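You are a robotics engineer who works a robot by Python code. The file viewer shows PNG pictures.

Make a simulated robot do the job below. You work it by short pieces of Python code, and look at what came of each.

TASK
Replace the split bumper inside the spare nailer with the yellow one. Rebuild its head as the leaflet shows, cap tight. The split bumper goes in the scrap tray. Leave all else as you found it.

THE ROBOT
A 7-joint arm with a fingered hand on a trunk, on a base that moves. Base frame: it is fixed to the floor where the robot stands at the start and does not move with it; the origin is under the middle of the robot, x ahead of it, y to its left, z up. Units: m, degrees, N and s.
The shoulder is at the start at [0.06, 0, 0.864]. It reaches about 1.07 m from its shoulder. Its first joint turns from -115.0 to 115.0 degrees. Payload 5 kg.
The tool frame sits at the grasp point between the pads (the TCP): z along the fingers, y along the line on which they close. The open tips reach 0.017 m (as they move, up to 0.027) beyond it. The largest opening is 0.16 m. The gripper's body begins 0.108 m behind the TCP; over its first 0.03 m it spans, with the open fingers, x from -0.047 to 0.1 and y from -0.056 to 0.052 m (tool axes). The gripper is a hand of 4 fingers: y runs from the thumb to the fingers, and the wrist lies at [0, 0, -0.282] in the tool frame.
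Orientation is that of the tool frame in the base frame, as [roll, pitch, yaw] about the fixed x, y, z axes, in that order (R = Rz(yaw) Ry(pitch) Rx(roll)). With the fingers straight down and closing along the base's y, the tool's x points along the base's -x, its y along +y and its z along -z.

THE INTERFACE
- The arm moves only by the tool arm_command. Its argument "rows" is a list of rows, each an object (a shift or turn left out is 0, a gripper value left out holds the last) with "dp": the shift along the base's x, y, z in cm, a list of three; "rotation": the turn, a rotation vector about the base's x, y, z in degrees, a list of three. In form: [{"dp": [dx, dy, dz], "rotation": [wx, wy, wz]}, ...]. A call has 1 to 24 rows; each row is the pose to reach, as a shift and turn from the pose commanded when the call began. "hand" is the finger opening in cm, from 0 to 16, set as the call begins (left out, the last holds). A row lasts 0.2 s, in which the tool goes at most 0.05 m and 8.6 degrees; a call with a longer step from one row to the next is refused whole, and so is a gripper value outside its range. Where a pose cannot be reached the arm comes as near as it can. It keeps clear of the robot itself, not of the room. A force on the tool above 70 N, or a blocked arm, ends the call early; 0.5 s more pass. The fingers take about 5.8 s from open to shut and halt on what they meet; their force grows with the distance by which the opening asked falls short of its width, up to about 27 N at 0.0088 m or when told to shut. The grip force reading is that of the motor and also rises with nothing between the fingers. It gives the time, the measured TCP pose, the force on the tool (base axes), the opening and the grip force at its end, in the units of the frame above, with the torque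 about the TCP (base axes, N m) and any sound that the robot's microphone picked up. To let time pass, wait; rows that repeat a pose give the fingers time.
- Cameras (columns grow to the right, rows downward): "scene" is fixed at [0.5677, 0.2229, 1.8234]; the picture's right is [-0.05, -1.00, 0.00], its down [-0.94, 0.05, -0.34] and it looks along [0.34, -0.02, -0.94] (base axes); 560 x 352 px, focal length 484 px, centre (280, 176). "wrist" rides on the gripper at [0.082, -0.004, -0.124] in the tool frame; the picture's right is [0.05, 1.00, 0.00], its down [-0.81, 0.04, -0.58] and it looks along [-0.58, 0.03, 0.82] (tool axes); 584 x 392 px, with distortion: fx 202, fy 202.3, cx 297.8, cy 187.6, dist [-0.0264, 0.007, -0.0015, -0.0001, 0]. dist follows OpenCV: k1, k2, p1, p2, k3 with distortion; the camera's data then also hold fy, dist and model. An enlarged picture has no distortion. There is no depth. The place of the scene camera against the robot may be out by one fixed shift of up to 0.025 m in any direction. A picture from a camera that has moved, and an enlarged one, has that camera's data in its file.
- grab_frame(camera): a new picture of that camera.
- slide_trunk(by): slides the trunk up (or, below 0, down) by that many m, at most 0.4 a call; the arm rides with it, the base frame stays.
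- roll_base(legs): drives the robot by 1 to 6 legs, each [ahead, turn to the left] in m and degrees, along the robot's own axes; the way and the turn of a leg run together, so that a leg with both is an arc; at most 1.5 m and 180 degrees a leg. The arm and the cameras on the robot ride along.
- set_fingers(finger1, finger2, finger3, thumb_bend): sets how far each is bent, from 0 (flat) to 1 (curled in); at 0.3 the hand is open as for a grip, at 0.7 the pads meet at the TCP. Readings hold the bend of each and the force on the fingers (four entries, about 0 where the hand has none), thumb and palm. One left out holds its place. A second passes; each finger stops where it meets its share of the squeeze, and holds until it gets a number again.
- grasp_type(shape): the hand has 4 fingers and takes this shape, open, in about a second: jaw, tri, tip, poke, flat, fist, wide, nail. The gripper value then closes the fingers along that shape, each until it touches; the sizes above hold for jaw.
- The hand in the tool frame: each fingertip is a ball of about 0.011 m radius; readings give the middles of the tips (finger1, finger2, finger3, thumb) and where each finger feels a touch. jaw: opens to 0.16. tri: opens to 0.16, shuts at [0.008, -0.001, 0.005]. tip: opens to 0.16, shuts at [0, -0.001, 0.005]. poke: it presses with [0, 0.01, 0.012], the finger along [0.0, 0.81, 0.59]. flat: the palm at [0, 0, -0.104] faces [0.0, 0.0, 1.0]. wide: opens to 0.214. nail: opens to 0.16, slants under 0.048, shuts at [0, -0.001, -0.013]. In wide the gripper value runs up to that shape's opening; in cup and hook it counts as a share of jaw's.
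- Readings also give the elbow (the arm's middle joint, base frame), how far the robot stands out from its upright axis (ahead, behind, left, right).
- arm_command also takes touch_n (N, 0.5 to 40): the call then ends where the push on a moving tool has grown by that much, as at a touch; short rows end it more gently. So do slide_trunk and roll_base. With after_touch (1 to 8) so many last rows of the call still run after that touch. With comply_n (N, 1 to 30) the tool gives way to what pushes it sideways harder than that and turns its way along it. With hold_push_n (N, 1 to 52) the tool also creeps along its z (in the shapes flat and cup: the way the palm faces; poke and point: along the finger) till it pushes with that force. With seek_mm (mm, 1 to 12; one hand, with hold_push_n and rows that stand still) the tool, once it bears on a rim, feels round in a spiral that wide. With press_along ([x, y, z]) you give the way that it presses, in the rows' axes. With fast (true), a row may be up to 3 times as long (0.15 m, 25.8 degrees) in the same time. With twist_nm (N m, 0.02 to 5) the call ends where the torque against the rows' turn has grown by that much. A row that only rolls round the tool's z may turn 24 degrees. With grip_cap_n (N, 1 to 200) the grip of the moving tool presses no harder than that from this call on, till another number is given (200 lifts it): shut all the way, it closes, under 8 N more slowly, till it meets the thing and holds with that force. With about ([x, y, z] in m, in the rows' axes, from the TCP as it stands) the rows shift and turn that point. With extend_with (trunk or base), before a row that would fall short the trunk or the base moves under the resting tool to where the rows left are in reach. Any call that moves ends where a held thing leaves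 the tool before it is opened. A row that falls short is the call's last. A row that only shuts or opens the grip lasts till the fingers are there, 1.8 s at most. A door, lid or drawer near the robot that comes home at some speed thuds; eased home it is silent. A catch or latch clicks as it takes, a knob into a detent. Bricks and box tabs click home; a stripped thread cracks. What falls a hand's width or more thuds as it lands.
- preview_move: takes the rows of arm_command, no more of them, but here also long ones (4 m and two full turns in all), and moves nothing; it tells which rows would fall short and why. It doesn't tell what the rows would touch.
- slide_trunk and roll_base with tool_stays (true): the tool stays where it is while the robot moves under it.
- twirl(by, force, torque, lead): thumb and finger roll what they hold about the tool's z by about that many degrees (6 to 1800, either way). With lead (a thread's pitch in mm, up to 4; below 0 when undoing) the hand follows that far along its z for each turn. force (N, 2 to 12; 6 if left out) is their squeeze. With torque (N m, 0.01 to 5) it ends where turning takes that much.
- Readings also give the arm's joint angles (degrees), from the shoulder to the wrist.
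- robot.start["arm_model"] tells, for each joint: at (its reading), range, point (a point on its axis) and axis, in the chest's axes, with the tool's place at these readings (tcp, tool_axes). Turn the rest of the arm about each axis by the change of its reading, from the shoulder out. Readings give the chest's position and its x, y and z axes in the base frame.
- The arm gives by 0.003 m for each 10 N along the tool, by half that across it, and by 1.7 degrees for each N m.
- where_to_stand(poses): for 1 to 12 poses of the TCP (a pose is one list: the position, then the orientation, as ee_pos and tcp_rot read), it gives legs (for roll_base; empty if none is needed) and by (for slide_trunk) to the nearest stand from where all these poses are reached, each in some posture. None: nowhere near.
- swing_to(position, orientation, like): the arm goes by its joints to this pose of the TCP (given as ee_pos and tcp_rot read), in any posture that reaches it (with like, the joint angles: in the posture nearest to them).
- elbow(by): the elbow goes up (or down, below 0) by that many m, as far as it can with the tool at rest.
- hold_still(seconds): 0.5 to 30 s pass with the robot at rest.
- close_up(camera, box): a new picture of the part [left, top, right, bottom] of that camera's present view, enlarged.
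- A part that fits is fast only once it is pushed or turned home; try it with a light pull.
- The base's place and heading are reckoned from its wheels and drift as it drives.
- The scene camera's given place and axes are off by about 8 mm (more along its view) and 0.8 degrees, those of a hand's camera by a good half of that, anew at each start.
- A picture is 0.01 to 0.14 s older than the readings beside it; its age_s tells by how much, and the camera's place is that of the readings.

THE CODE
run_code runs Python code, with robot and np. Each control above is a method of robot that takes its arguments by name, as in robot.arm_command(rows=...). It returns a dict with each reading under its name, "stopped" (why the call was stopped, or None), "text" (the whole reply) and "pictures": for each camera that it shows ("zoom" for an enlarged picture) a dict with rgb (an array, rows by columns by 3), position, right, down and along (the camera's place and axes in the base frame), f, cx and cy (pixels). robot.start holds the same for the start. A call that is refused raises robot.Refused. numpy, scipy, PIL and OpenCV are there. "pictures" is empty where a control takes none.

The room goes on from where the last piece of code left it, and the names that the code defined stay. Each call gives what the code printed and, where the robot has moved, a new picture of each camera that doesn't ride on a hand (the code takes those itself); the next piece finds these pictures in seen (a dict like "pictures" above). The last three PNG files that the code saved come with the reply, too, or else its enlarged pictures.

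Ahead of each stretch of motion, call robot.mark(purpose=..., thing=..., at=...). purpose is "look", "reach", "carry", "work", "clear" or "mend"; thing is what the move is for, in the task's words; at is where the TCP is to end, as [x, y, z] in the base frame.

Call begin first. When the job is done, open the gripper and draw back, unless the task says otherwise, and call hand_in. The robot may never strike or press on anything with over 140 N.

Request:
begin()

```text
The code runs in /workdir/runs/start0.
clock: 0.0
ee_pos: [0.506, -0.2018, 1.1173]
tcp_rot: [180.0, 0.0, -180.0]
ft_force: [1.2, -0.7, -0.1]
torque: [-0.02, -0.02, -0.02]
opening: 0.1602
grip_force: 0.0
shape: jaw
bend: [0.3, 0.3, 0.3, 0.3]
finger forces: [0.0, 0.0, 0.1, 0.0, 0.0, 0.0]
fingertips: [[0.0302, 0.0906, 0.0072], [0.0004, 0.0907, 0.0073], [-0.0296, 0.0897, 0.0069], [-0.0003, -0.0916, 0.0051]]
joint angles: [22.9, 14.1, -2.2, 56.2, -54.5, 141.6, -169.9]
elbow: [0.1816, -0.0529, 1.2281]
trunk travel left (down, up): [-0.473, 0.517]
robot x, y, heading: [0.0008, 0.0034, 0.1]
stands out: [0.563, 0.302, 0.345, 0.345]
chest position: [0.0002, -0.0002, 0.8627]
chest axes: [[1.0, 0.0, -0.0001], [0.0, 1.0, 0.0], [0.0001, 0.0, 1.0]]
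at 0 s; pictures: scene
```

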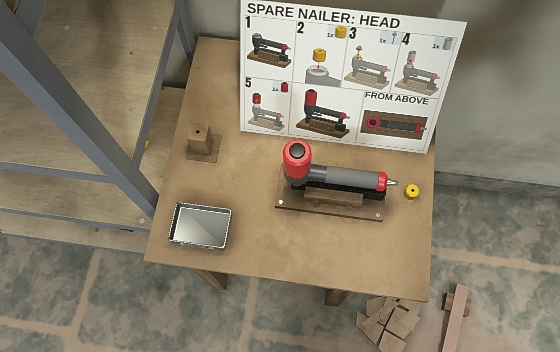

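```python
from PIL import Image
import json
def save(p, name):
    Image.fromarray(np.asarray(p['rgb']).astype(np.uint8)).save(name)
print({k:v for k,v in robot.start.items() if k not in ('pictures','text')})
for k,p in robot.start['pictures'].items():
    print(k,{a:b for a,b in p.items() if a!='rgb'})
r=robot.close_up(camera='scene', box=[235,0,475,155]); save(r['pictures']['zoom'],'a.png'); print(r['pictures']['zoom']['rgb'].shape)
r=robot.close_up(camera='scene', box=[265,125,435,235]); save(r['pictures']['zoom'],'b.png')
r=robot.grab_frame(camera='wrist'); save(r['pictures']['wrist'],'c.png')
print({a:b for a,b in r['pictures']['wrist'].items() if a!='rgb'})
```

```text
{'stopped': None, 'clock': 0.0, 'ee_pos': [0.506, -0.2018, 1.1173], 'tcp_rot': [180.0, 0.0, -180.0], 'ft_force': [1.2, -0.7, -0.1], 'torque': [-0.02, -0.02, -0.02], 'opening': 0.1602, 'grip_force': 0.0, 'shape': 'jaw', 'bend': [0.3, 0.3, 0.3, 0.3], 'finger forces': [0.0, 0.0, 0.1, 0.0, 0.0, 0.0], 'fingertips': [[0.0302, 0.0906, 0.0072], [0.0004, 0.0907, 0.0073], [-0.0296, 0.0897, 0.0069], [-0.0003, -0.0916, 0.0051]], 'joint angles': [22.9, 14.1, -2.2, 56.2, -54.5, 141.6, -169.9], 'elbow': [0.1816, -0.0529, 1.2281], 'trunk travel left (down, up)': [-0.473, 0.517], 'robot x, y, heading': [0.0008, 0.0034, 0.1], 'stands out': [0.563, 0.302, 0.345, 0.345], 'chest position': [0.0002, -0.0002, 0.8627], 'chest axes': [[1.0, 0.0, -0.0001], [0.0, 1.0, 0.0], [0.0001, 0.0, 1.0]], 'arm_model': {'at': [22.85, 14.11, -2.2, 56.16, -54.5, 141.57, -169.88], 'range': [[-112.0, 112.0], [-18.0, 155.0], [-147.0, 147.0], [2.0, 147.0], [-164.0, 164.0], [-164.0, 164.0], [-172.0, 172.0]], 'point': [[0.06, 0.0, -0.0999], [0.06, 0.0, 0.0001], [0.086, -0.011, 0.1126], [0.1816, -0.0529, 0.3656], [0.2771, -0.0966, 0.4454], [0.5055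, -0.2021, 0.5356], [0.5056, -0.2021, 0.4656]], 'axis': [[0.0001, 0.0, -1.0], [0.3883, 0.9215, 0.0], [0.2246, -0.0947, 0.9698], [0.4224, 0.9064, -0.0094], [0.8545, -0.3947, 0.3377], [0.853, 0.1521, -0.4993], [0.0009, 0.0007, -1.0]], 'slides': [False, False, False, False, False, False, False], 'tcp': [0.5058, -0.2019, 0.2539], 'tool_axes': [[-1.0, 0.0005, -0.0009], [0.0005, 1.0, 0.0007], [0.0009, 0.0007, -1.0]]}}
scene {'position': array([0.5677, 0.2229, 1.8234]), 'right': array([-0.0531, -0.9986,  0.    ]), 'down': array([-0.938 ,  0.0499, -0.3431]), 'along': array([ 0.3426, -0.0182, -0.9393]), 'f': 483.6, 'cx': 280.0, 'cy': 176.0, 'age_s': 0.101}
wrist {'position': array([ 0.4233, -0.2049,  1.2417]), 'right': array([-5.020e-02,  9.987e-01, -8.000e-04]), 'down': array([0.8154, 0.0414, 0.5774]), 'along': array([ 0.5767,  0.0283, -0.8164]), 'f': 202.0, 'cx': 297.8, 'cy': 187.6, 'fy': 202.3, 'dist': array([-0.0264,  0.007 , -0.0015, -0.0001,  0.    ]), 'model': 'radial', 'age_s': 0.044}
(352, 560, 3)
{'position': array([ 0.4233, -0.2049,  1.2417]), 'right': array([-5.020e-02,  9.987e-01, -8.000e-04]), 'down': array([0.8154, 0.0414, 0.5774]), 'along': array([ 0.5767,  0.0283, -0.8164]), 'f': 202.0, 'cx': 297.8, 'cy': 187.6, 'fy': 202.3, 'dist': array([-0.0264,  0.007 , -0.0015, -0.0001,  0.    ]), 'model': 'radial', 'age_s': 0.044}
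at 0 s; pictures: a.png, b.png, c.png
```

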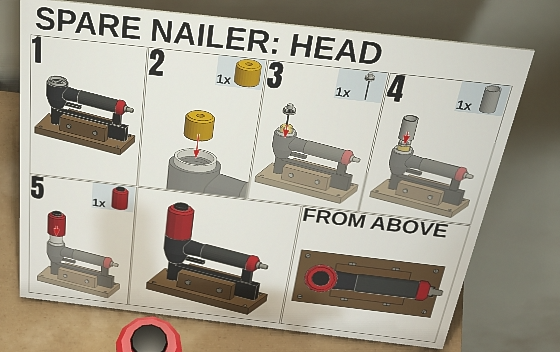

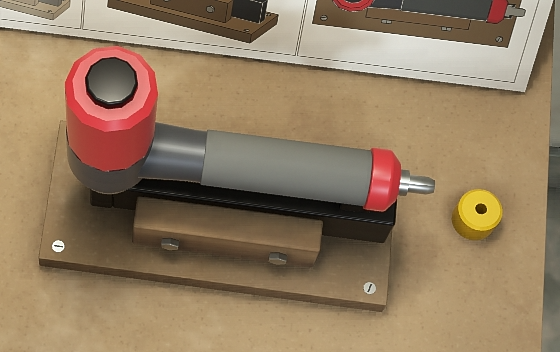

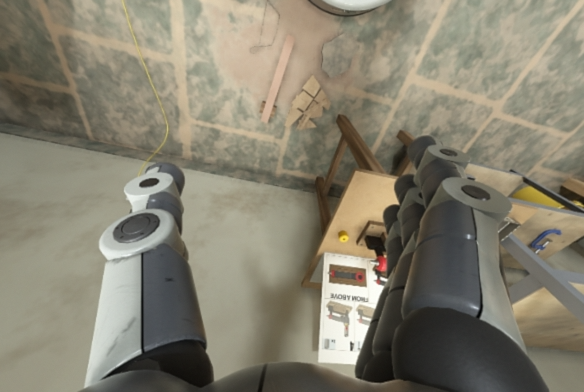

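```python
def zoom(cam, box, name, up=2):
    r=robot.close_up(camera=cam, box=box); p=r['pictures']['zoom']
    im=Image.fromarray(np.asarray(p['rgb']).astype(np.uint8))
    if up!=1: im=im.resize((im.width*up, im.height*up), Image.LANCZOS)
    im.save(name); return p
z1=zoom('scene',[240,12,350,88],'a.png')
z2=zoom('scene',[340,20,460,98],'b.png')
z3=zoom('scene',[240,70,360,145],'c.png')
```

```text
at 0 s; pictures: a.png, b.png, c.png
```

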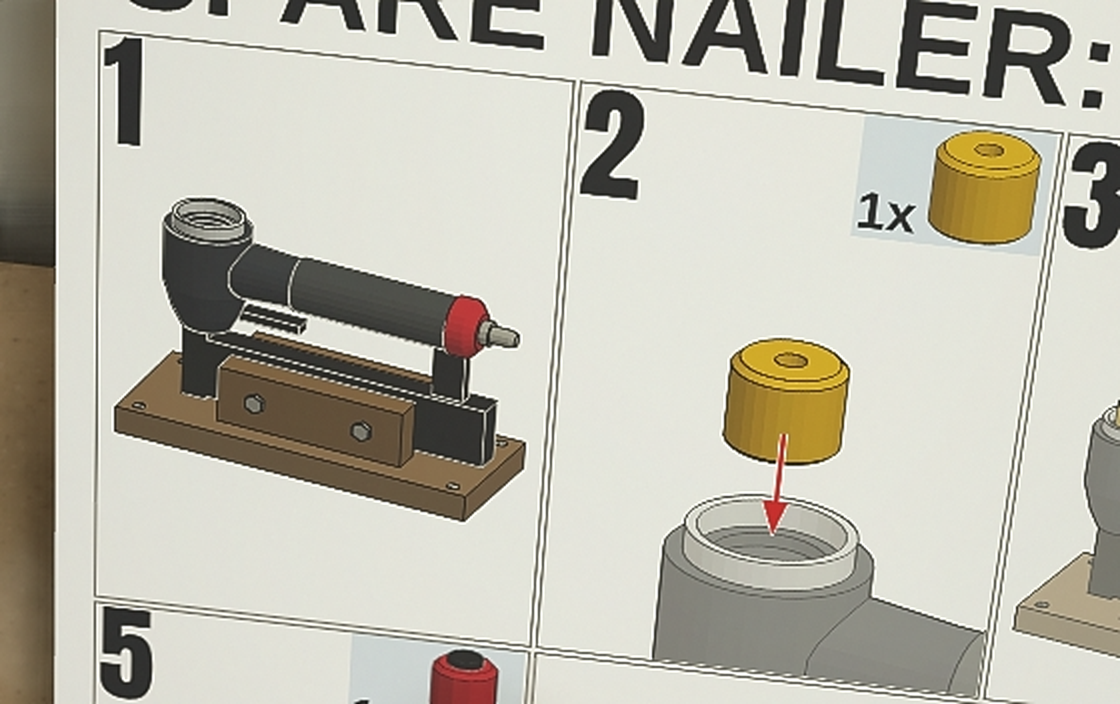

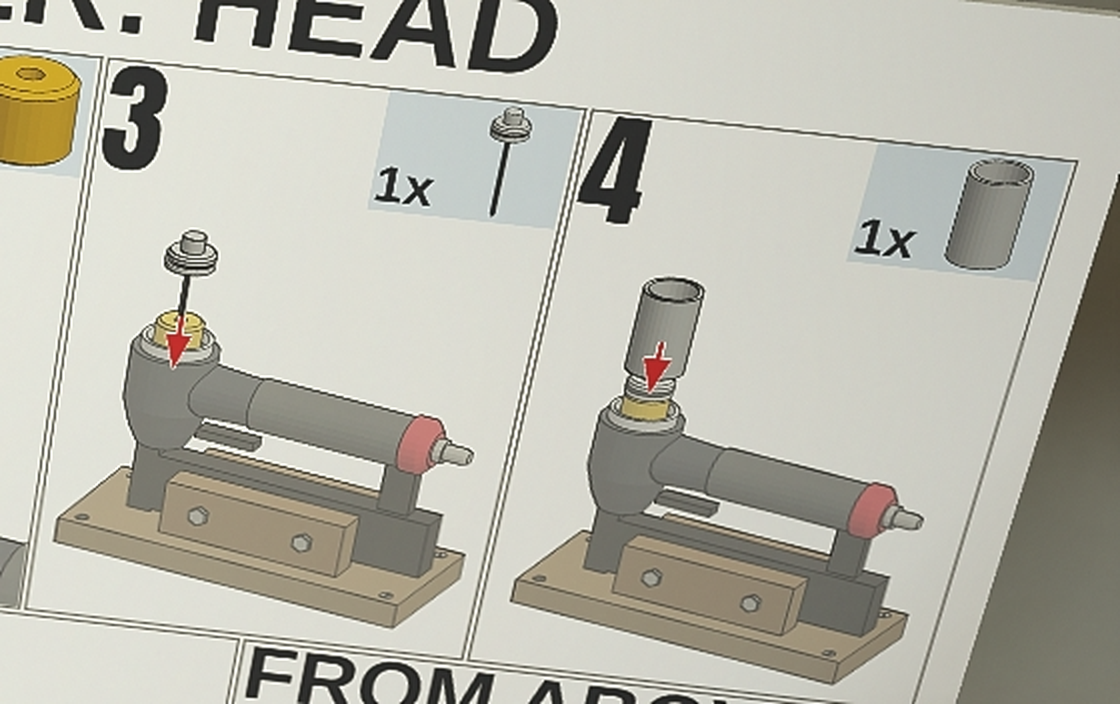

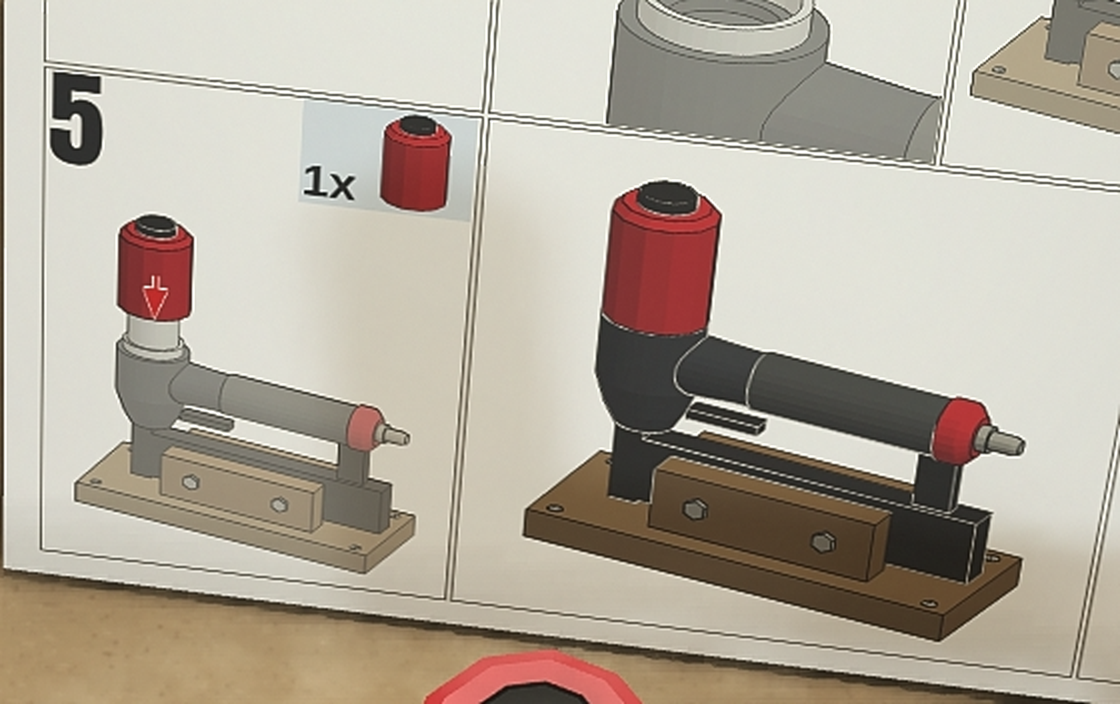

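```python
z4=zoom('scene',[160,110,256,170],'a.png')
z5=zoom('scene',[150,190,262,260],'b.png')
z6=zoom('wrist',[290,160,440,300],'c.png')
print({a:b for a,b in z6.items() if a!='rgb'}, z6['rgb'].shape)
print({a:b for a,b in z4.items() if a!='rgb'}, z4['rgb'].shape)
```

```text
{'position': array([ 0.4233, -0.2049,  1.2417]), 'right': array([-5.020e-02,  9.987e-01, -8.000e-04]), 'down': array([0.8154, 0.0414, 0.5774]), 'along': array([ 0.5767,  0.0283, -0.8164]), 'f': 555.2, 'cx': 103.3, 'cy': 76.2, 'age_s': 0.044} (391, 584, 3)
{'position': array([0.5677, 0.2229, 1.8234]), 'right': array([-0.0531, -0.9986,  0.    ]), 'down': array([-0.938 ,  0.0499, -0.3431]), 'along': array([ 0.3426, -0.0182, -0.9393]), 'f': 2820.7, 'cx': 700.0, 'cy': 386.0, 'age_s': 0.101} (352, 560, 3)
at 0 s; pictures: a.png, b.png, c.png
```

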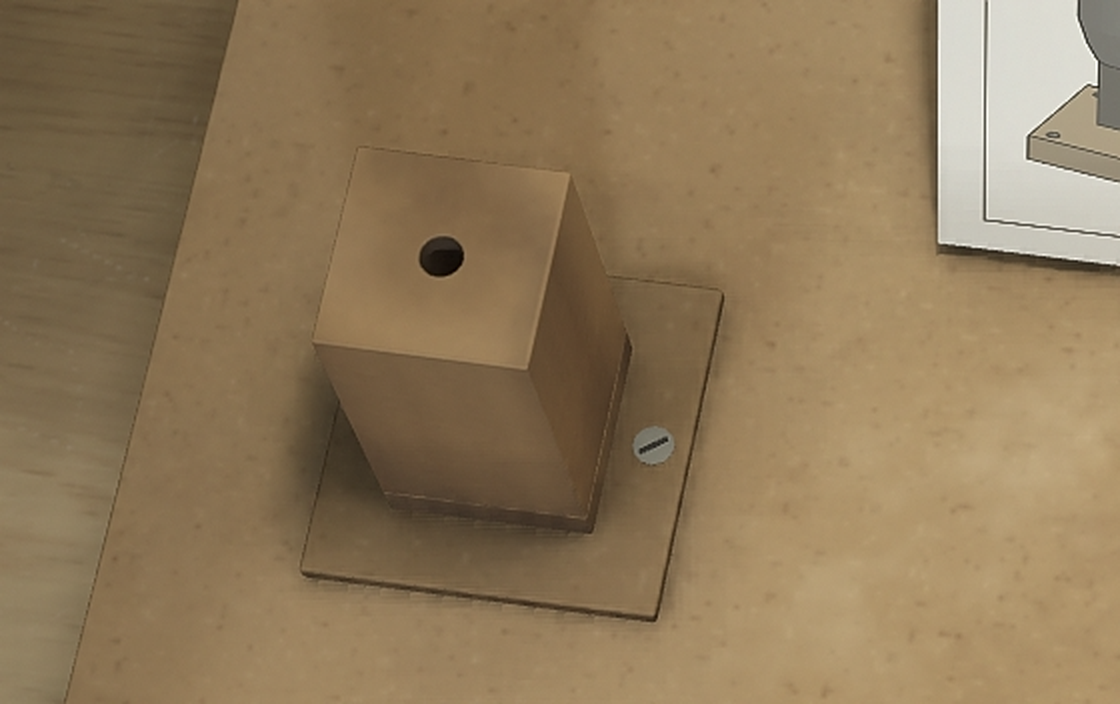

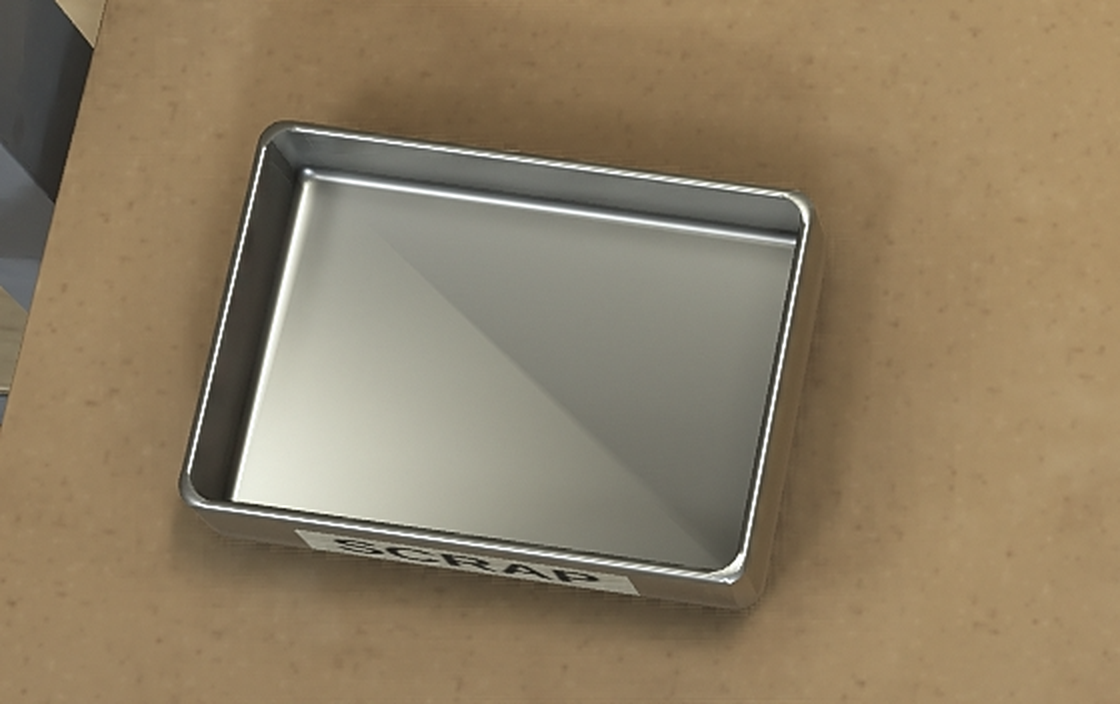

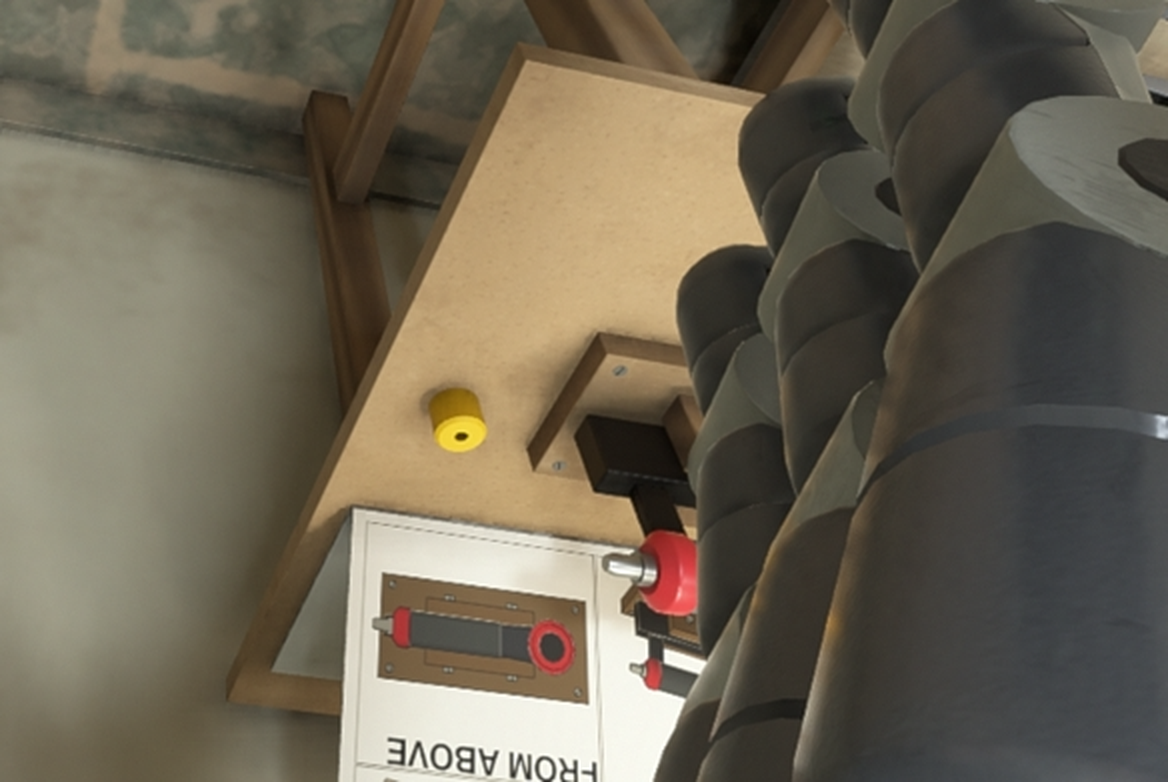

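```python
import cv2
from scipy.spatial.transform import Rotation as Rot
def ray(p,u,v):
    if 'dist' in p and p['dist'] is not None:
        K=np.array([[p['f'],0,p['cx']],[0,p.get('fy',p['f']),p['cy']],[0,0,1]])
        x,y=cv2.undistortPoints(np.array([[[u,v]]],float),K,np.array(p['dist']))[0,0]
    else:
        x=(u-p['cx'])/p['f']; y=(v-p['cy'])/p['f']
    d=np.array(p['along'])+x*np.array(p['right'])+y*np.array(p['down'])
    return np.array(p['position'],float), d/np.linalg.norm(d)
def tri(*rs):
    A=np.zeros((3,3));b=np.zeros(3)
    for o,d in rs:
        M=np.eye(3)-np.outer(d,d);A+=M;b+=M@o
    x=np.linalg.solve(A,b)
    return x,[round(float(np.linalg.norm(np.cross(x-o,d))),4) for o,d in rs]
def atz(p,u,v,z):
    o,d=ray(p,u,v); return o+d*(z-o[2])/d[2]
def proj(p,X):
    d=np.array(X)-p['position']; c=np.array([d@p['right'],d@p['down'],d@p['along']])
    if 'dist' in p:
        K=np.array([[p['f'],0,p['cx']],[0,p.get('fy',p['f']),p['cy']],[0,0,1]])
        return cv2.projectPoints(c[None],np.zeros(3),np.zeros(3),K,np.array(p['dist']))[0][0,0]
    return np.array([p['cx']+p['f']*c[0]/c[2],p['cy']+p['f']*c[1]/c[2]])
np.set_printoptions(precision=4,suppress=True)
z7=zoom('scene',[350,165,446,225],'a.png')
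z8=zoom('scene',[250,130,346,190],'b.png')
z9=zoom('scene',[250,165,346,225],'c.png')
```

```text
at 0 s; pictures: a.png, b.png, c.png
```

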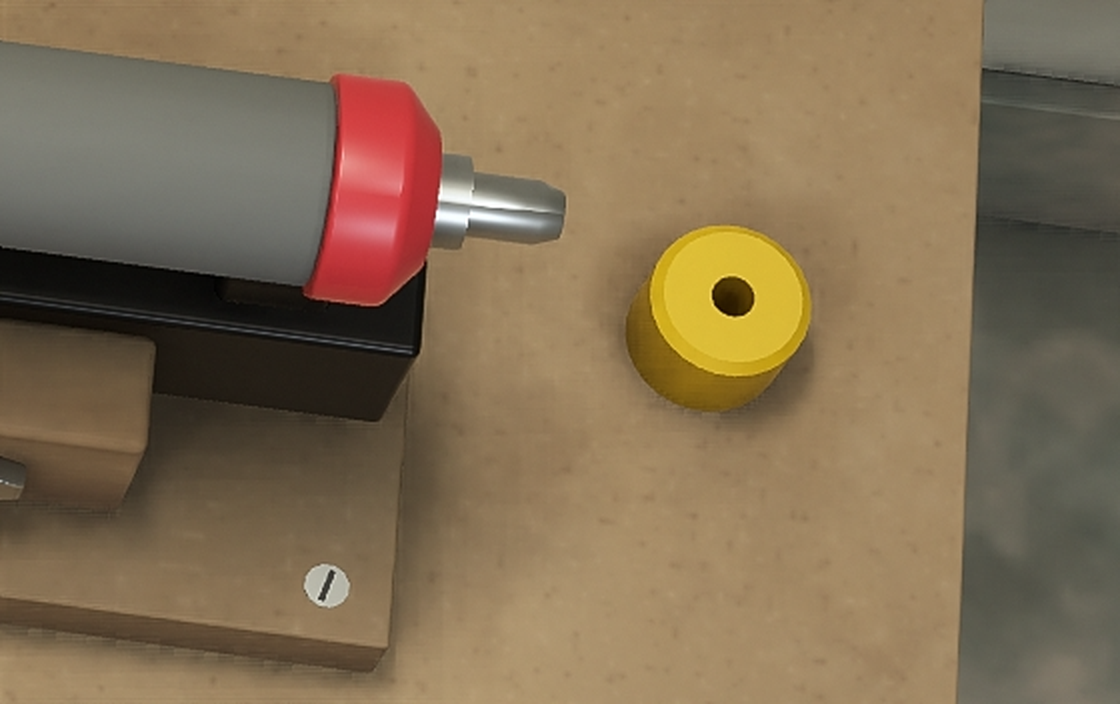

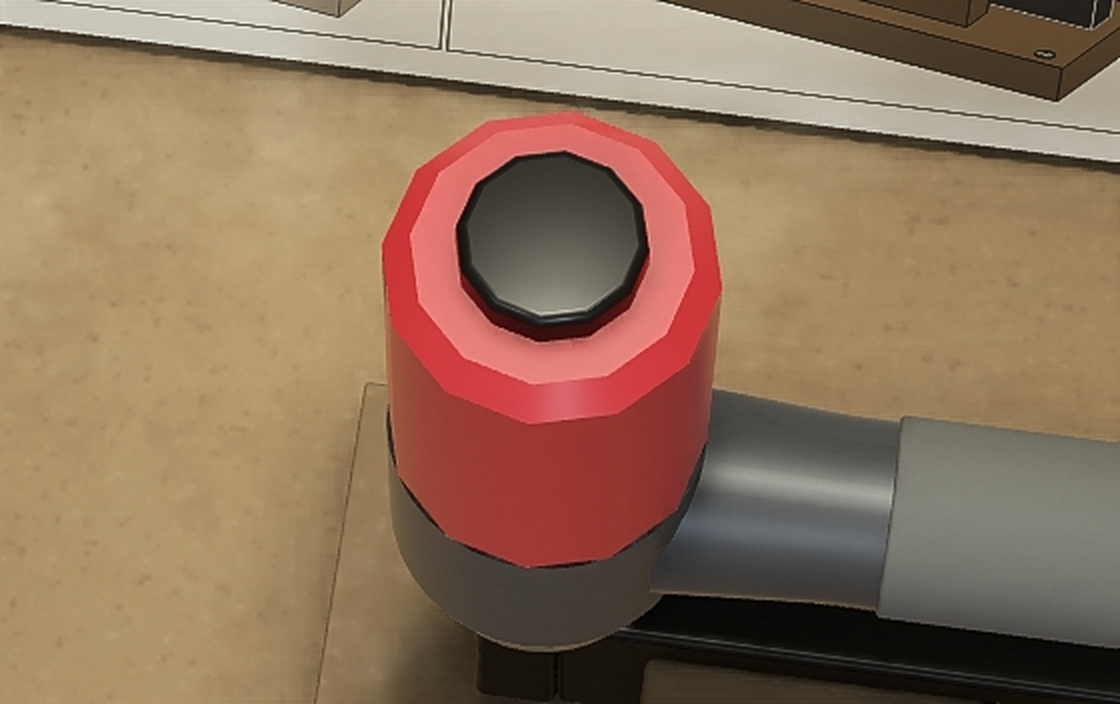

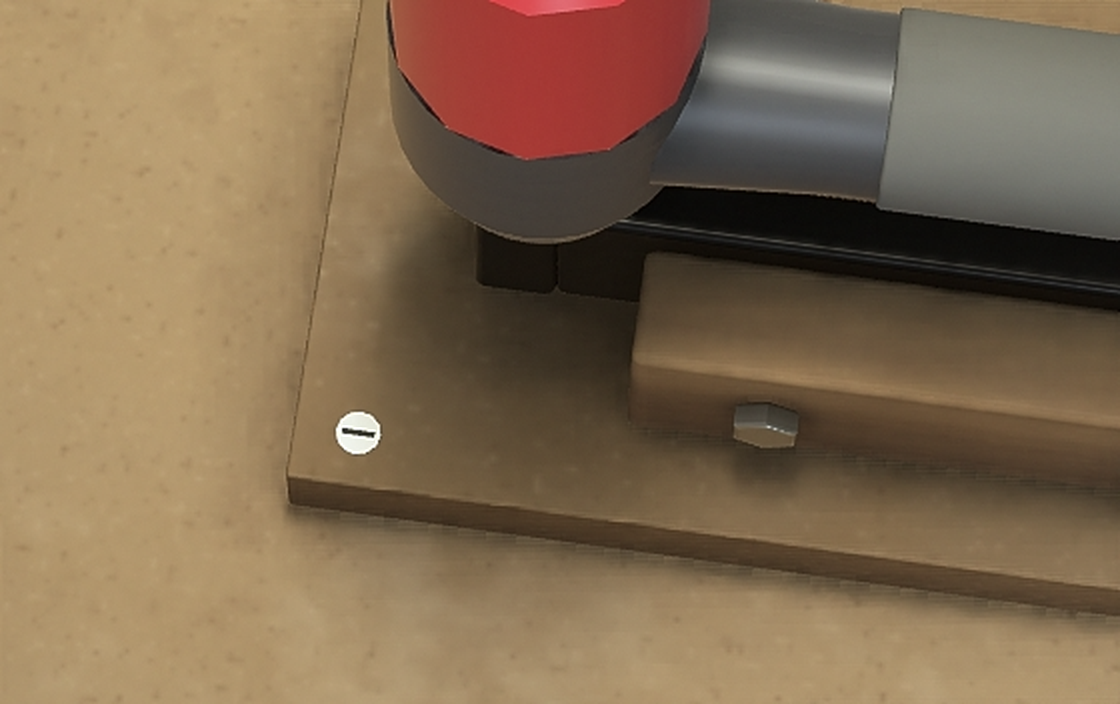

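```python
S0=robot.start['pictures']['scene']
def r2(p,u,v): return ray(p,u/2,v/2)
print('bumper hole',tri(r2(z7,733,296),r2(z6,461,436)))
print('screw',tri(r2(z7,327,585),r2(z6,620,371)))
print('nozzle',tri(r2(z7,564,214),r2(z6,604,563)))
print('plate corner',tri(r2(z7,388,647),r2(z6,606,354)))
print('table corner',tri(ray(S0,428.5,301),r2(z6,526,60)))
z10=zoom('wrist',[315,200,411,264],'a.png')
z11=zoom('scene',[380,265,476,325],'b.png')
z12=zoom('scene',[0,0,280,300],'c.png')
```

```text
bumper hole (array([ 0.8626, -0.0615,  0.8703]), [0.0095, 0.0095])
screw (array([0.8173, 0.0123, 0.8626]), [0.0064, 0.0064])
nozzle (array([ 0.8541, -0.0129,  0.947 ]), [0.009, 0.009])
plate corner (array([0.8059, 0.0027, 0.8625]), [0.0061, 0.0061])
table corner (array([ 0.6443, -0.0681,  0.8592]), [0.0025, 0.0025])
at 0 s; pictures: a.png, b.png, c.png
```

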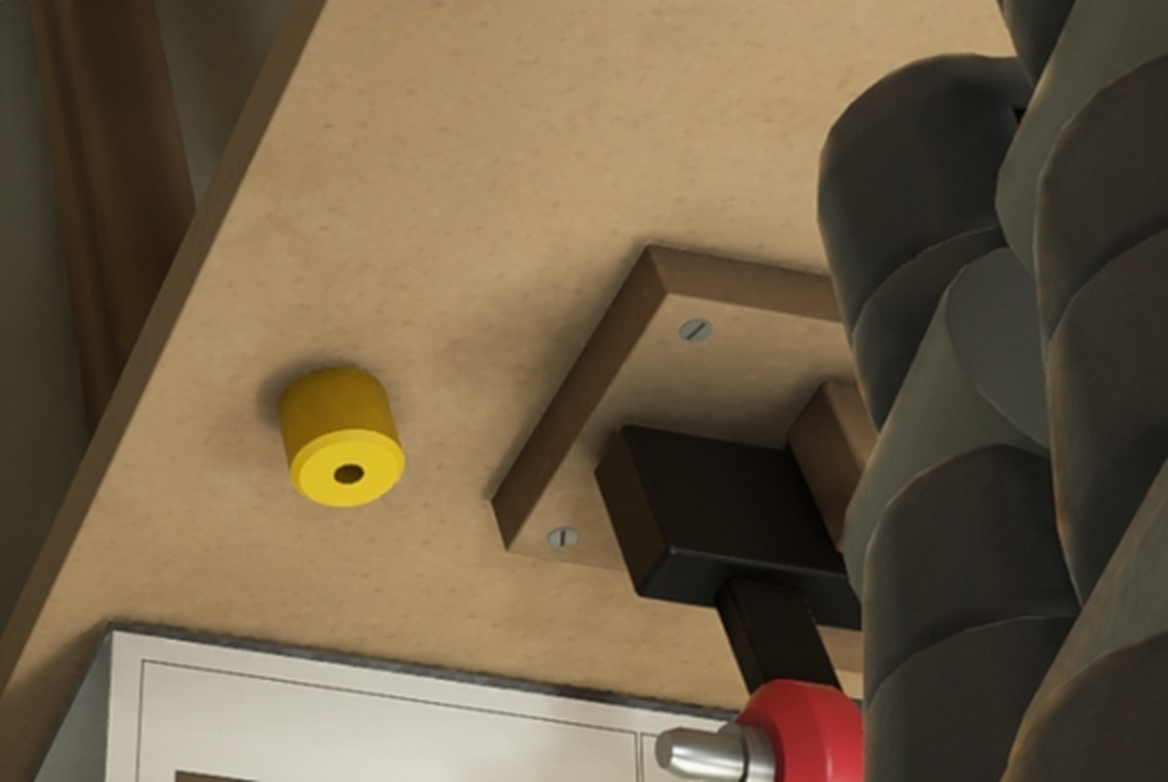

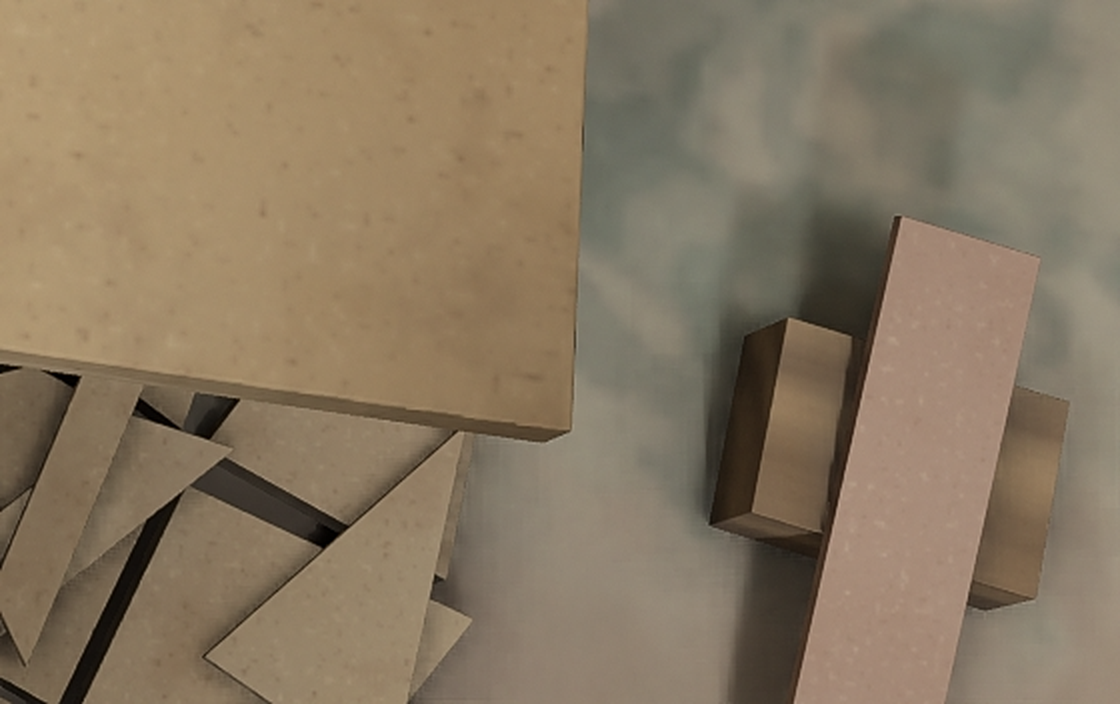

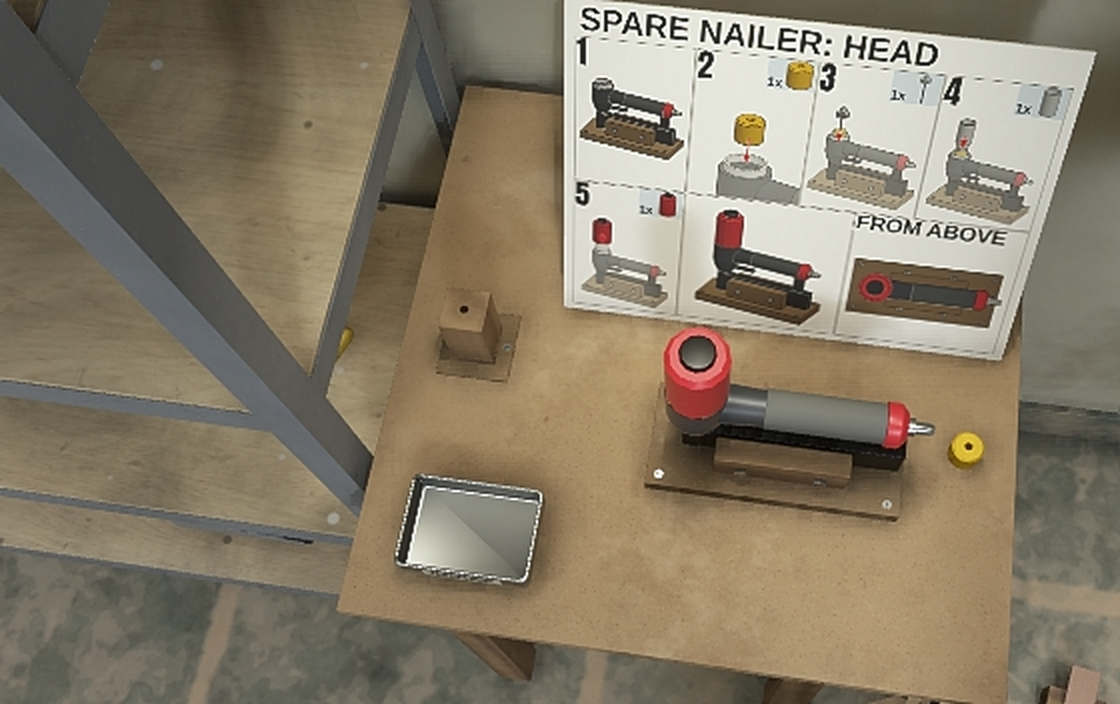

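```python
for n,(u,v,z) in dict(debrisL=(355,322,0),debrisF=(385,350,0),debrisR=(420,325,0),plank=(450,350,0.03),foot1=(222,291,0),foot2=(332,306,0),tabFL=(145,260,.85),tabFR=(429,302,.85),tabBL=(198,37,.85),leafL=(241,130,.85),leafR=(428,153,.85),post=(160,225,0),tray=(200,226,.86),standbase=(203,146,.85)).items():
    print(n,atz(S0,u,v,z))
W0=robot.grab_frame(camera='wrist')['pictures']['wrist']
for n,(u,v,z) in dict(basefront=(350,16,0.02),debris=(312,75,0),debris2=(330,104,0),plank=(290,35,0.02),foot2=(342,115,0),foot1=(402,131,0)).items():
    print('w',n,atz(W0,u,v,z))
for z in (1.0,1.02,1.04,1.06): print('cap top',atz(z8,553/2,234/2,z), 'diam',np.linalg.norm(atz(z8,383/2,250/2,z)-atz(z8,722/2,285/2,z)))
print('screwL',atz(z9,358/2,432/2,0.863),'screwR',atz(z7,327/2,585/2,0.863),'corners',atz(z9,288/2,478/2,.863),atz(z8,367/2,383/2,.863),atz(z7,388/2,647/2,.863))
for z in (.92,.94,.96): print('stand hole',atz(z4,441/2,256/2,z))
print('stand plate',[atz(z4,u/2,v/2,.853) for u,v in ((302,570),(657,617),(723,290))])
print('bumper d',np.linalg.norm(atz(z7,650/2,297/2,.87)-atz(z7,811/2,302/2,.87)))
zoom('wrist',[220,0,460,160],'a.png');zoom('wrist',[420,130,584,330],'b.png')
```

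```text
debrisL [ 0.6572 -0.0534  0.    ]
debrisF [ 0.5567 -0.1495  0.    ]
debrisR [ 0.6344 -0.2865  0.    ]
plank [ 0.5448 -0.3699  0.03  ]
foot1 [0.7926 0.4255 0.    ]
foot2 [0.7175 0.0246 0.    ]
tabFL [0.7572 0.4853 0.85  ]
tabFR [ 0.6451 -0.0732  0.85  ]
tabBL [1.287  0.3813 0.85  ]
leafL [1.0359 0.2847 0.85  ]
leafR [ 0.9589 -0.1211  0.85  ]
post [1.0558 0.6621 0.    ]
tray [0.8191 0.3733 0.86  ]
standbase [1.0016 0.3689 0.85  ]
w basefront [0.2957 0.0321 0.02  ]
w debris [ 0.5507 -0.1223  0.    ]
w debris2 [ 0.6946 -0.0039  0.    ]
w plank [ 0.3821 -0.2459  0.02  ]
w foot2 [0.7533 0.0772 0.    ]
w foot1 [0.8305 0.4745 0.    ]
cap top [0.9177 0.1721 1.    ] diam 0.05387964950173015
cap top [0.9092 0.1733 1.02  ] diam 0.052570938073463705
cap top [0.9007 0.1746 1.04  ] diam 0.05126222664519728
cap top [0.8922 0.1758 1.06  ] diam 0.0499535152169308
screwL [0.8609 0.2059 0.863 ] screwR [0.8222 0.0078 0.863 ] corners [0.8531 0.2187 0.863 ] [0.9481 0.1996 0.863 ] [ 0.8105 -0.0015  0.863 ]
stand hole [1.0029 0.3692 0.92  ]
stand hole [0.9933 0.3659 0.94  ]
stand hole [0.9837 0.3627 0.96  ]
stand plate [array([0.9723, 0.4054, 0.853 ]), array([0.9594, 0.3397, 0.853 ]), array([1.0253, 0.3267, 0.853 ])]
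bumper d 0.02858117895444577
at 0 s; pictures: a.png, b.png
```

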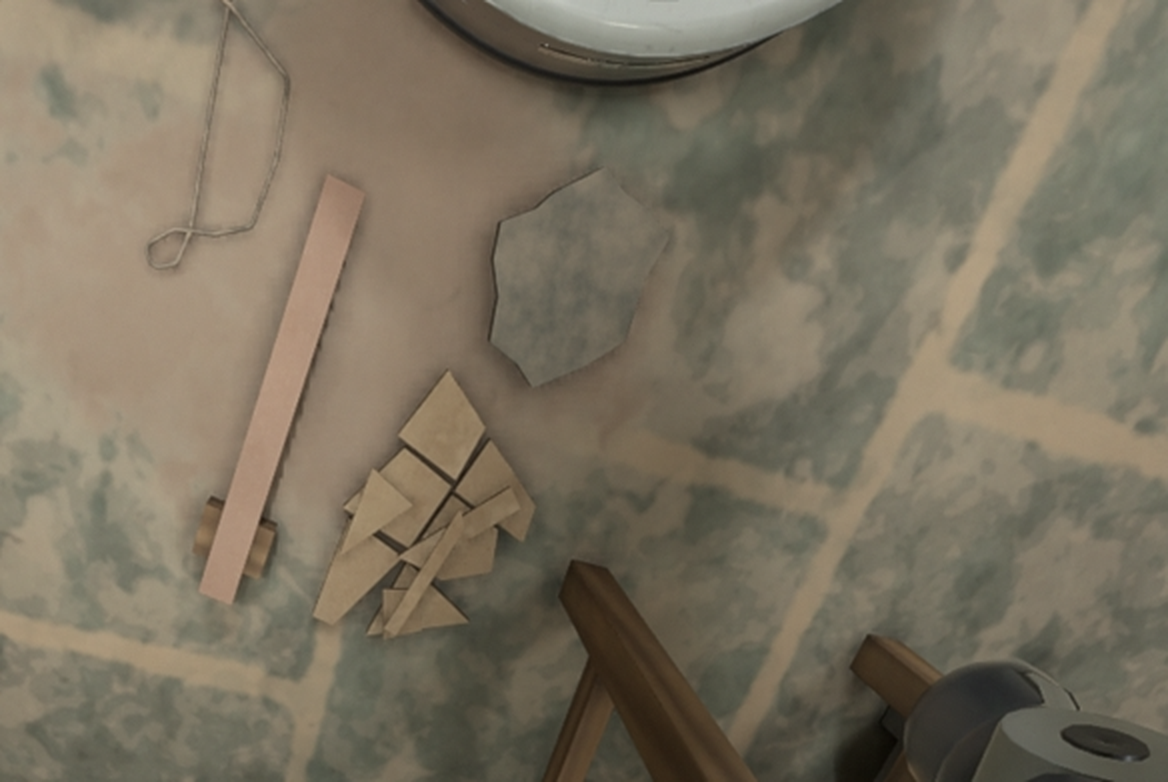

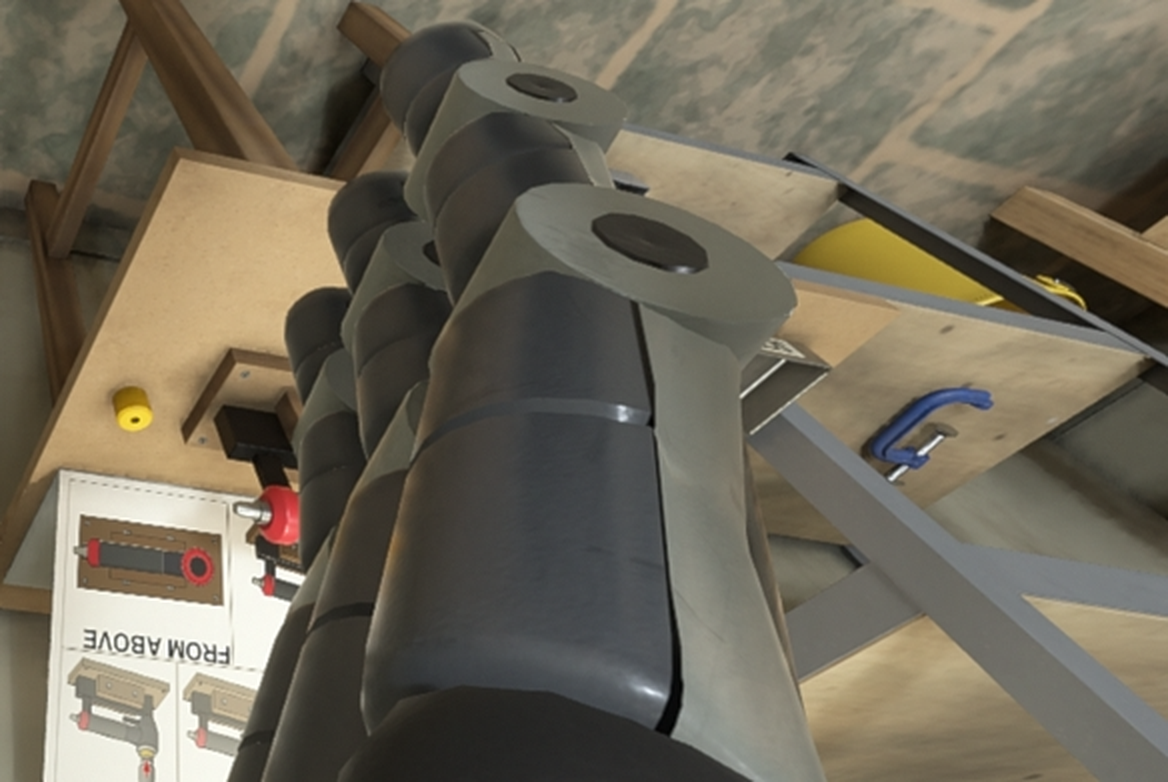

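```python
poses=[[0.90,0.175,1.0,180,0,0],[0.90,0.175,1.13,180,0,0],[0.995,0.366,0.95,180,0,0],[0.995,0.366,1.08,180,0,0],[0.82,0.373,0.875,180,0,0],[0.863,-0.06,0.865,180,0,0],[0.76,0.15,0.9,180,0,0],[0.90,0.175,1.0,180,0,120],[0.90,0.175,1.0,180,0,-120]]
print(robot.where_to_stand(poses=poses)['text'])
AM=robot.start['arm_model']
def fk(q):
    T=np.eye(4); pts=[]
    for i in range(7):
        a=np.array(AM['axis'][i]);a=a/np.linalg.norm(a);p=np.array(AM['point'][i])
        pts.append(T[:3,:3]@p+T[:3,3])
        R=Rot.from_rotvec(a*np.radians(q[i]-AM['at'][i])).as_matrix()
        M=np.eye(4);M[:3,:3]=R;M[:3,3]=p-R@p
        T=T@M
    return T[:3,:3]@np.array(AM['tcp'])+T[:3,3], T[:3,:3]@np.array(AM['tool_axes']).T, np.array(pts)
from scipy.optimize import least_squares
def Rdown(yaw): return Rot.from_euler('xyz',[180,0,yaw],degrees=True).as_matrix()
def ik(P,R,base,hz,q0):
    Rb=Rot.from_euler('z',base[2],degrees=True).as_matrix()
    p=Rb.T@(np.array(P)-[base[0],base[1],hz]);Rr=Rb.T@R
    lo,hi=np.array(AM['range']).T
    def f(q):
        x,M,_=fk(q); return np.r_[(x-p)*1000,np.degrees(Rot.from_matrix(M@Rr.T).as_rotvec())*3,0.002*q[2]]
    s=least_squares(f,np.clip(q0,lo+1,hi-1),bounds=(lo,hi)); return s.x,np.linalg.norm(s.fun[:6])
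for base,hz in (((0.29,0.14,28),1.06),((0.29,0.14,28),1.16)):
    print(base,hz)
    for P in poses[:7]:
        q,e=ik(P[:3],Rdown(P[5]),base,hz,np.array([22,30,0,60,-54,130,0.]));print(P[:3],q.round(0),round(e,2))
# leaflet lean
a=atz(S0,241,130,.85);b=atz(S0,428,153,.85);e=(b-a)/np.linalg.norm(b-a)
o,d=ray(S0,467,22);t=((b-o)@e)/(d@e);print('leaflet top right',o+t*d)
pp=atz(S0,160,225,0);print(pp)
```

```text
legs: [[0.0, 45.0], [0.6364, 0.0], [0.0, -45.0]]
by: 0.2
(0.29, 0.14, 28) 1.06
[0.9, 0.175, 1.0] [ 27.  22.  -0.  92. -22.  78.  69.] 0.0
[0.9, 0.175, 1.13] [ 27.  19.  -0.  77. -31. 101.  59.] 0.0
[0.995, 0.366, 0.95] [ 11.  43.   0.  64. -25.  86.  82.] 0.0
[0.995, 0.366, 1.08] [ 11.  42.   0.  48. -35. 110.  71.] 0.0
[0.82, 0.373, 0.875] [  5.  25.  -0. 107. -15.  56.  98.] 0.0
[0.863, -0.06, 0.865] [ 52.  32.  -0.  97. -16.  59.  51.] 0.0
[0.76, 0.15, 0.9] [ 30.  11.  -0. 124. -14.  52.  74.] 0.0
(0.29, 0.14, 28) 1.16
[0.9, 0.175, 1.0] [ 27.  28.  -0.  98. -17.  63.  74.] 0.0
[0.9, 0.175, 1.13] [ 27.  21.  -0.  89. -24.  83.  67.] 0.0
[0.995, 0.366, 0.95] [ 11.  49.   0.  70. -20.  72.  87.] 0.0
[0.995, 0.366, 1.08] [ 11.  42.   0.  62. -27.  91.  80.] 0.0
[0.82, 0.373, 0.875] [  5.  35.  -0. 109. -11.  42. 102.] 0.0
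[0.863, -0.06, 0.865] [ 52.  42.  -0.  99. -12.  46.  54.] 0.0
[0.76, 0.15, 0.9] [ 30.  23.  -0. 127.  -9.  35.  79.] 0.0
leaflet top right [ 1.1214 -0.1519  1.0831]
[1.0558 0.6621 0.    ]
at 0 s; pictures: scene
```

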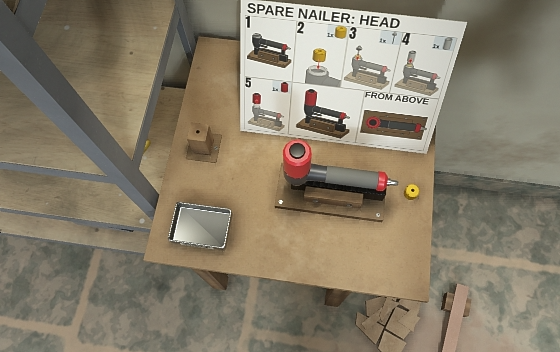

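```python
def show(r,keys=('stopped','clock','ee_pos','tcp_rot','ft_force','torque','opening','grip_force','finger forces','joint angles')):
    print({k:r.get(k) for k in keys})
robot.mark(purpose='reach',thing='cap of the spare nailer',at=[0.84,0.23,1.317])
r=robot.slide_trunk(by=0.2); show(r)
r=robot.roll_base(legs=[[0.07,30],[0.27,0]]); print(r['text'])
W1=robot.grab_frame(camera='wrist')['pictures']['wrist']
Image.fromarray(W1['rgb']).resize((1168,784),Image.LANCZOS).save('a.png')
```

```text
{'stopped': None, 'clock': 2.9, 'ee_pos': [0.5062, -0.203, 1.3159], 'tcp_rot': [180.0, 0.0, -180.0], 'ft_force': [-0.9, -0.2, -0.3], 'torque': [0.02, -0.02, 0.01], 'opening': 0.1602, 'grip_force': 0.0, 'finger forces': [0.0, 0.0, 0.1, 0.1, 0.1, 0.0], 'joint angles': [22.9, 14.1, -2.2, 56.2, -54.4, 141.4, -169.8]}
clock: 6.9
ee_pos: [0.6111, 0.0993, 1.3179]
tcp_rot: [180.0, -0.1, -150.1]
ft_force: [-0.2, 0.9, -0.5]
torque: [0.0, 0.02, 0.04]
opening: 0.1602
grip_force: 0.0
shape: jaw
bend: [0.3, 0.3, 0.3, 0.3]
finger forces: [0.1, 0.0, 0.1, 0.0, 0.1, 0.0]
fingertips: [[0.0302, 0.0892, 0.0068], [0.0, 0.0896, 0.0053], [-0.0297, 0.0897, 0.0066], [-0.0003, -0.0916, 0.0051]]
joint angles: [22.8, 14.0, -2.2, 56.4, -54.3, 141.3, -169.7]
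elbow: [0.2538, 0.0663, 1.4297]
trunk travel left (down, up): [-0.673, 0.317]
robot x, y, heading: [0.071, 0.0205, 30.1]
stands out: [0.563, 0.302, 0.345, 0.345]
chest position: [0.0733, 0.0203, 1.0637]
chest axes: [[0.8662, 0.4997, -0.0001], [-0.4997, 0.8662, 0.0], [0.0001, 0.0, 1.0]]
stops so far: 1
stopped in leg 2: the robot was blocked (the scanner: something stands in the base's way); the commanded pose is now the measured one
at 7 s; pictures: scene, a.png
```

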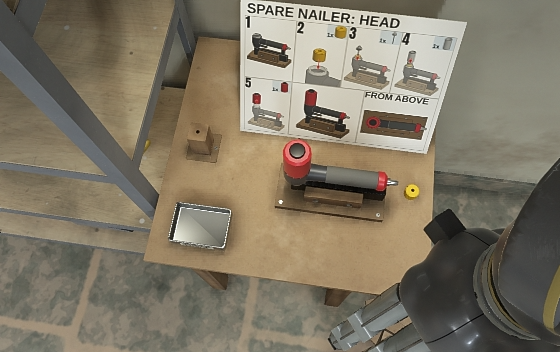

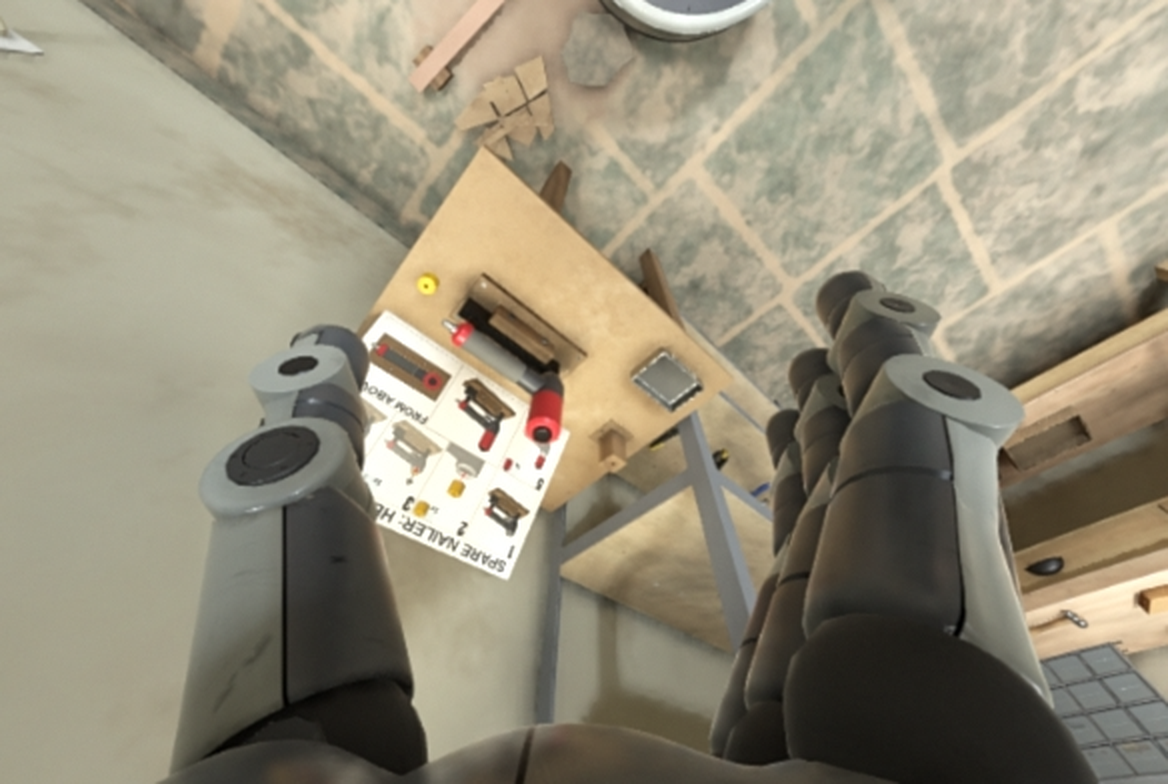

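```python
zA=zoom('wrist',[230,0,410,120],'a.png')
zB=zoom('wrist',[190,120,370,240],'b.png')
zC=zoom('wrist',[380,0,584,200],'c.png')
p0=dict(W0); 
zz={'position':W0['position'],'right':W0['right'],'down':W0['down'],'along':W0['along']}
for u,v in ((604,168),(670,225),(628,343),(531,386),(489,340),(497,223)):
    print(atz(W0,220+u/1168*240,v/778*160,0.0))
print(proj(W1,[0.071+0.3*.866,0.02+0.15,0.02])*2)
```

```text
[0.3657 0.0205 0.    ]
[0.4095 0.0979 0.    ]
[0.5189 0.0746 0.    ]
[ 0.567  -0.0266  0.    ]
[ 0.5243 -0.079   0.    ]
[ 0.4176 -0.0827  0.    ]
[672.8107  40.6679]
at 7 s; pictures: a.png, b.png, c.png
```

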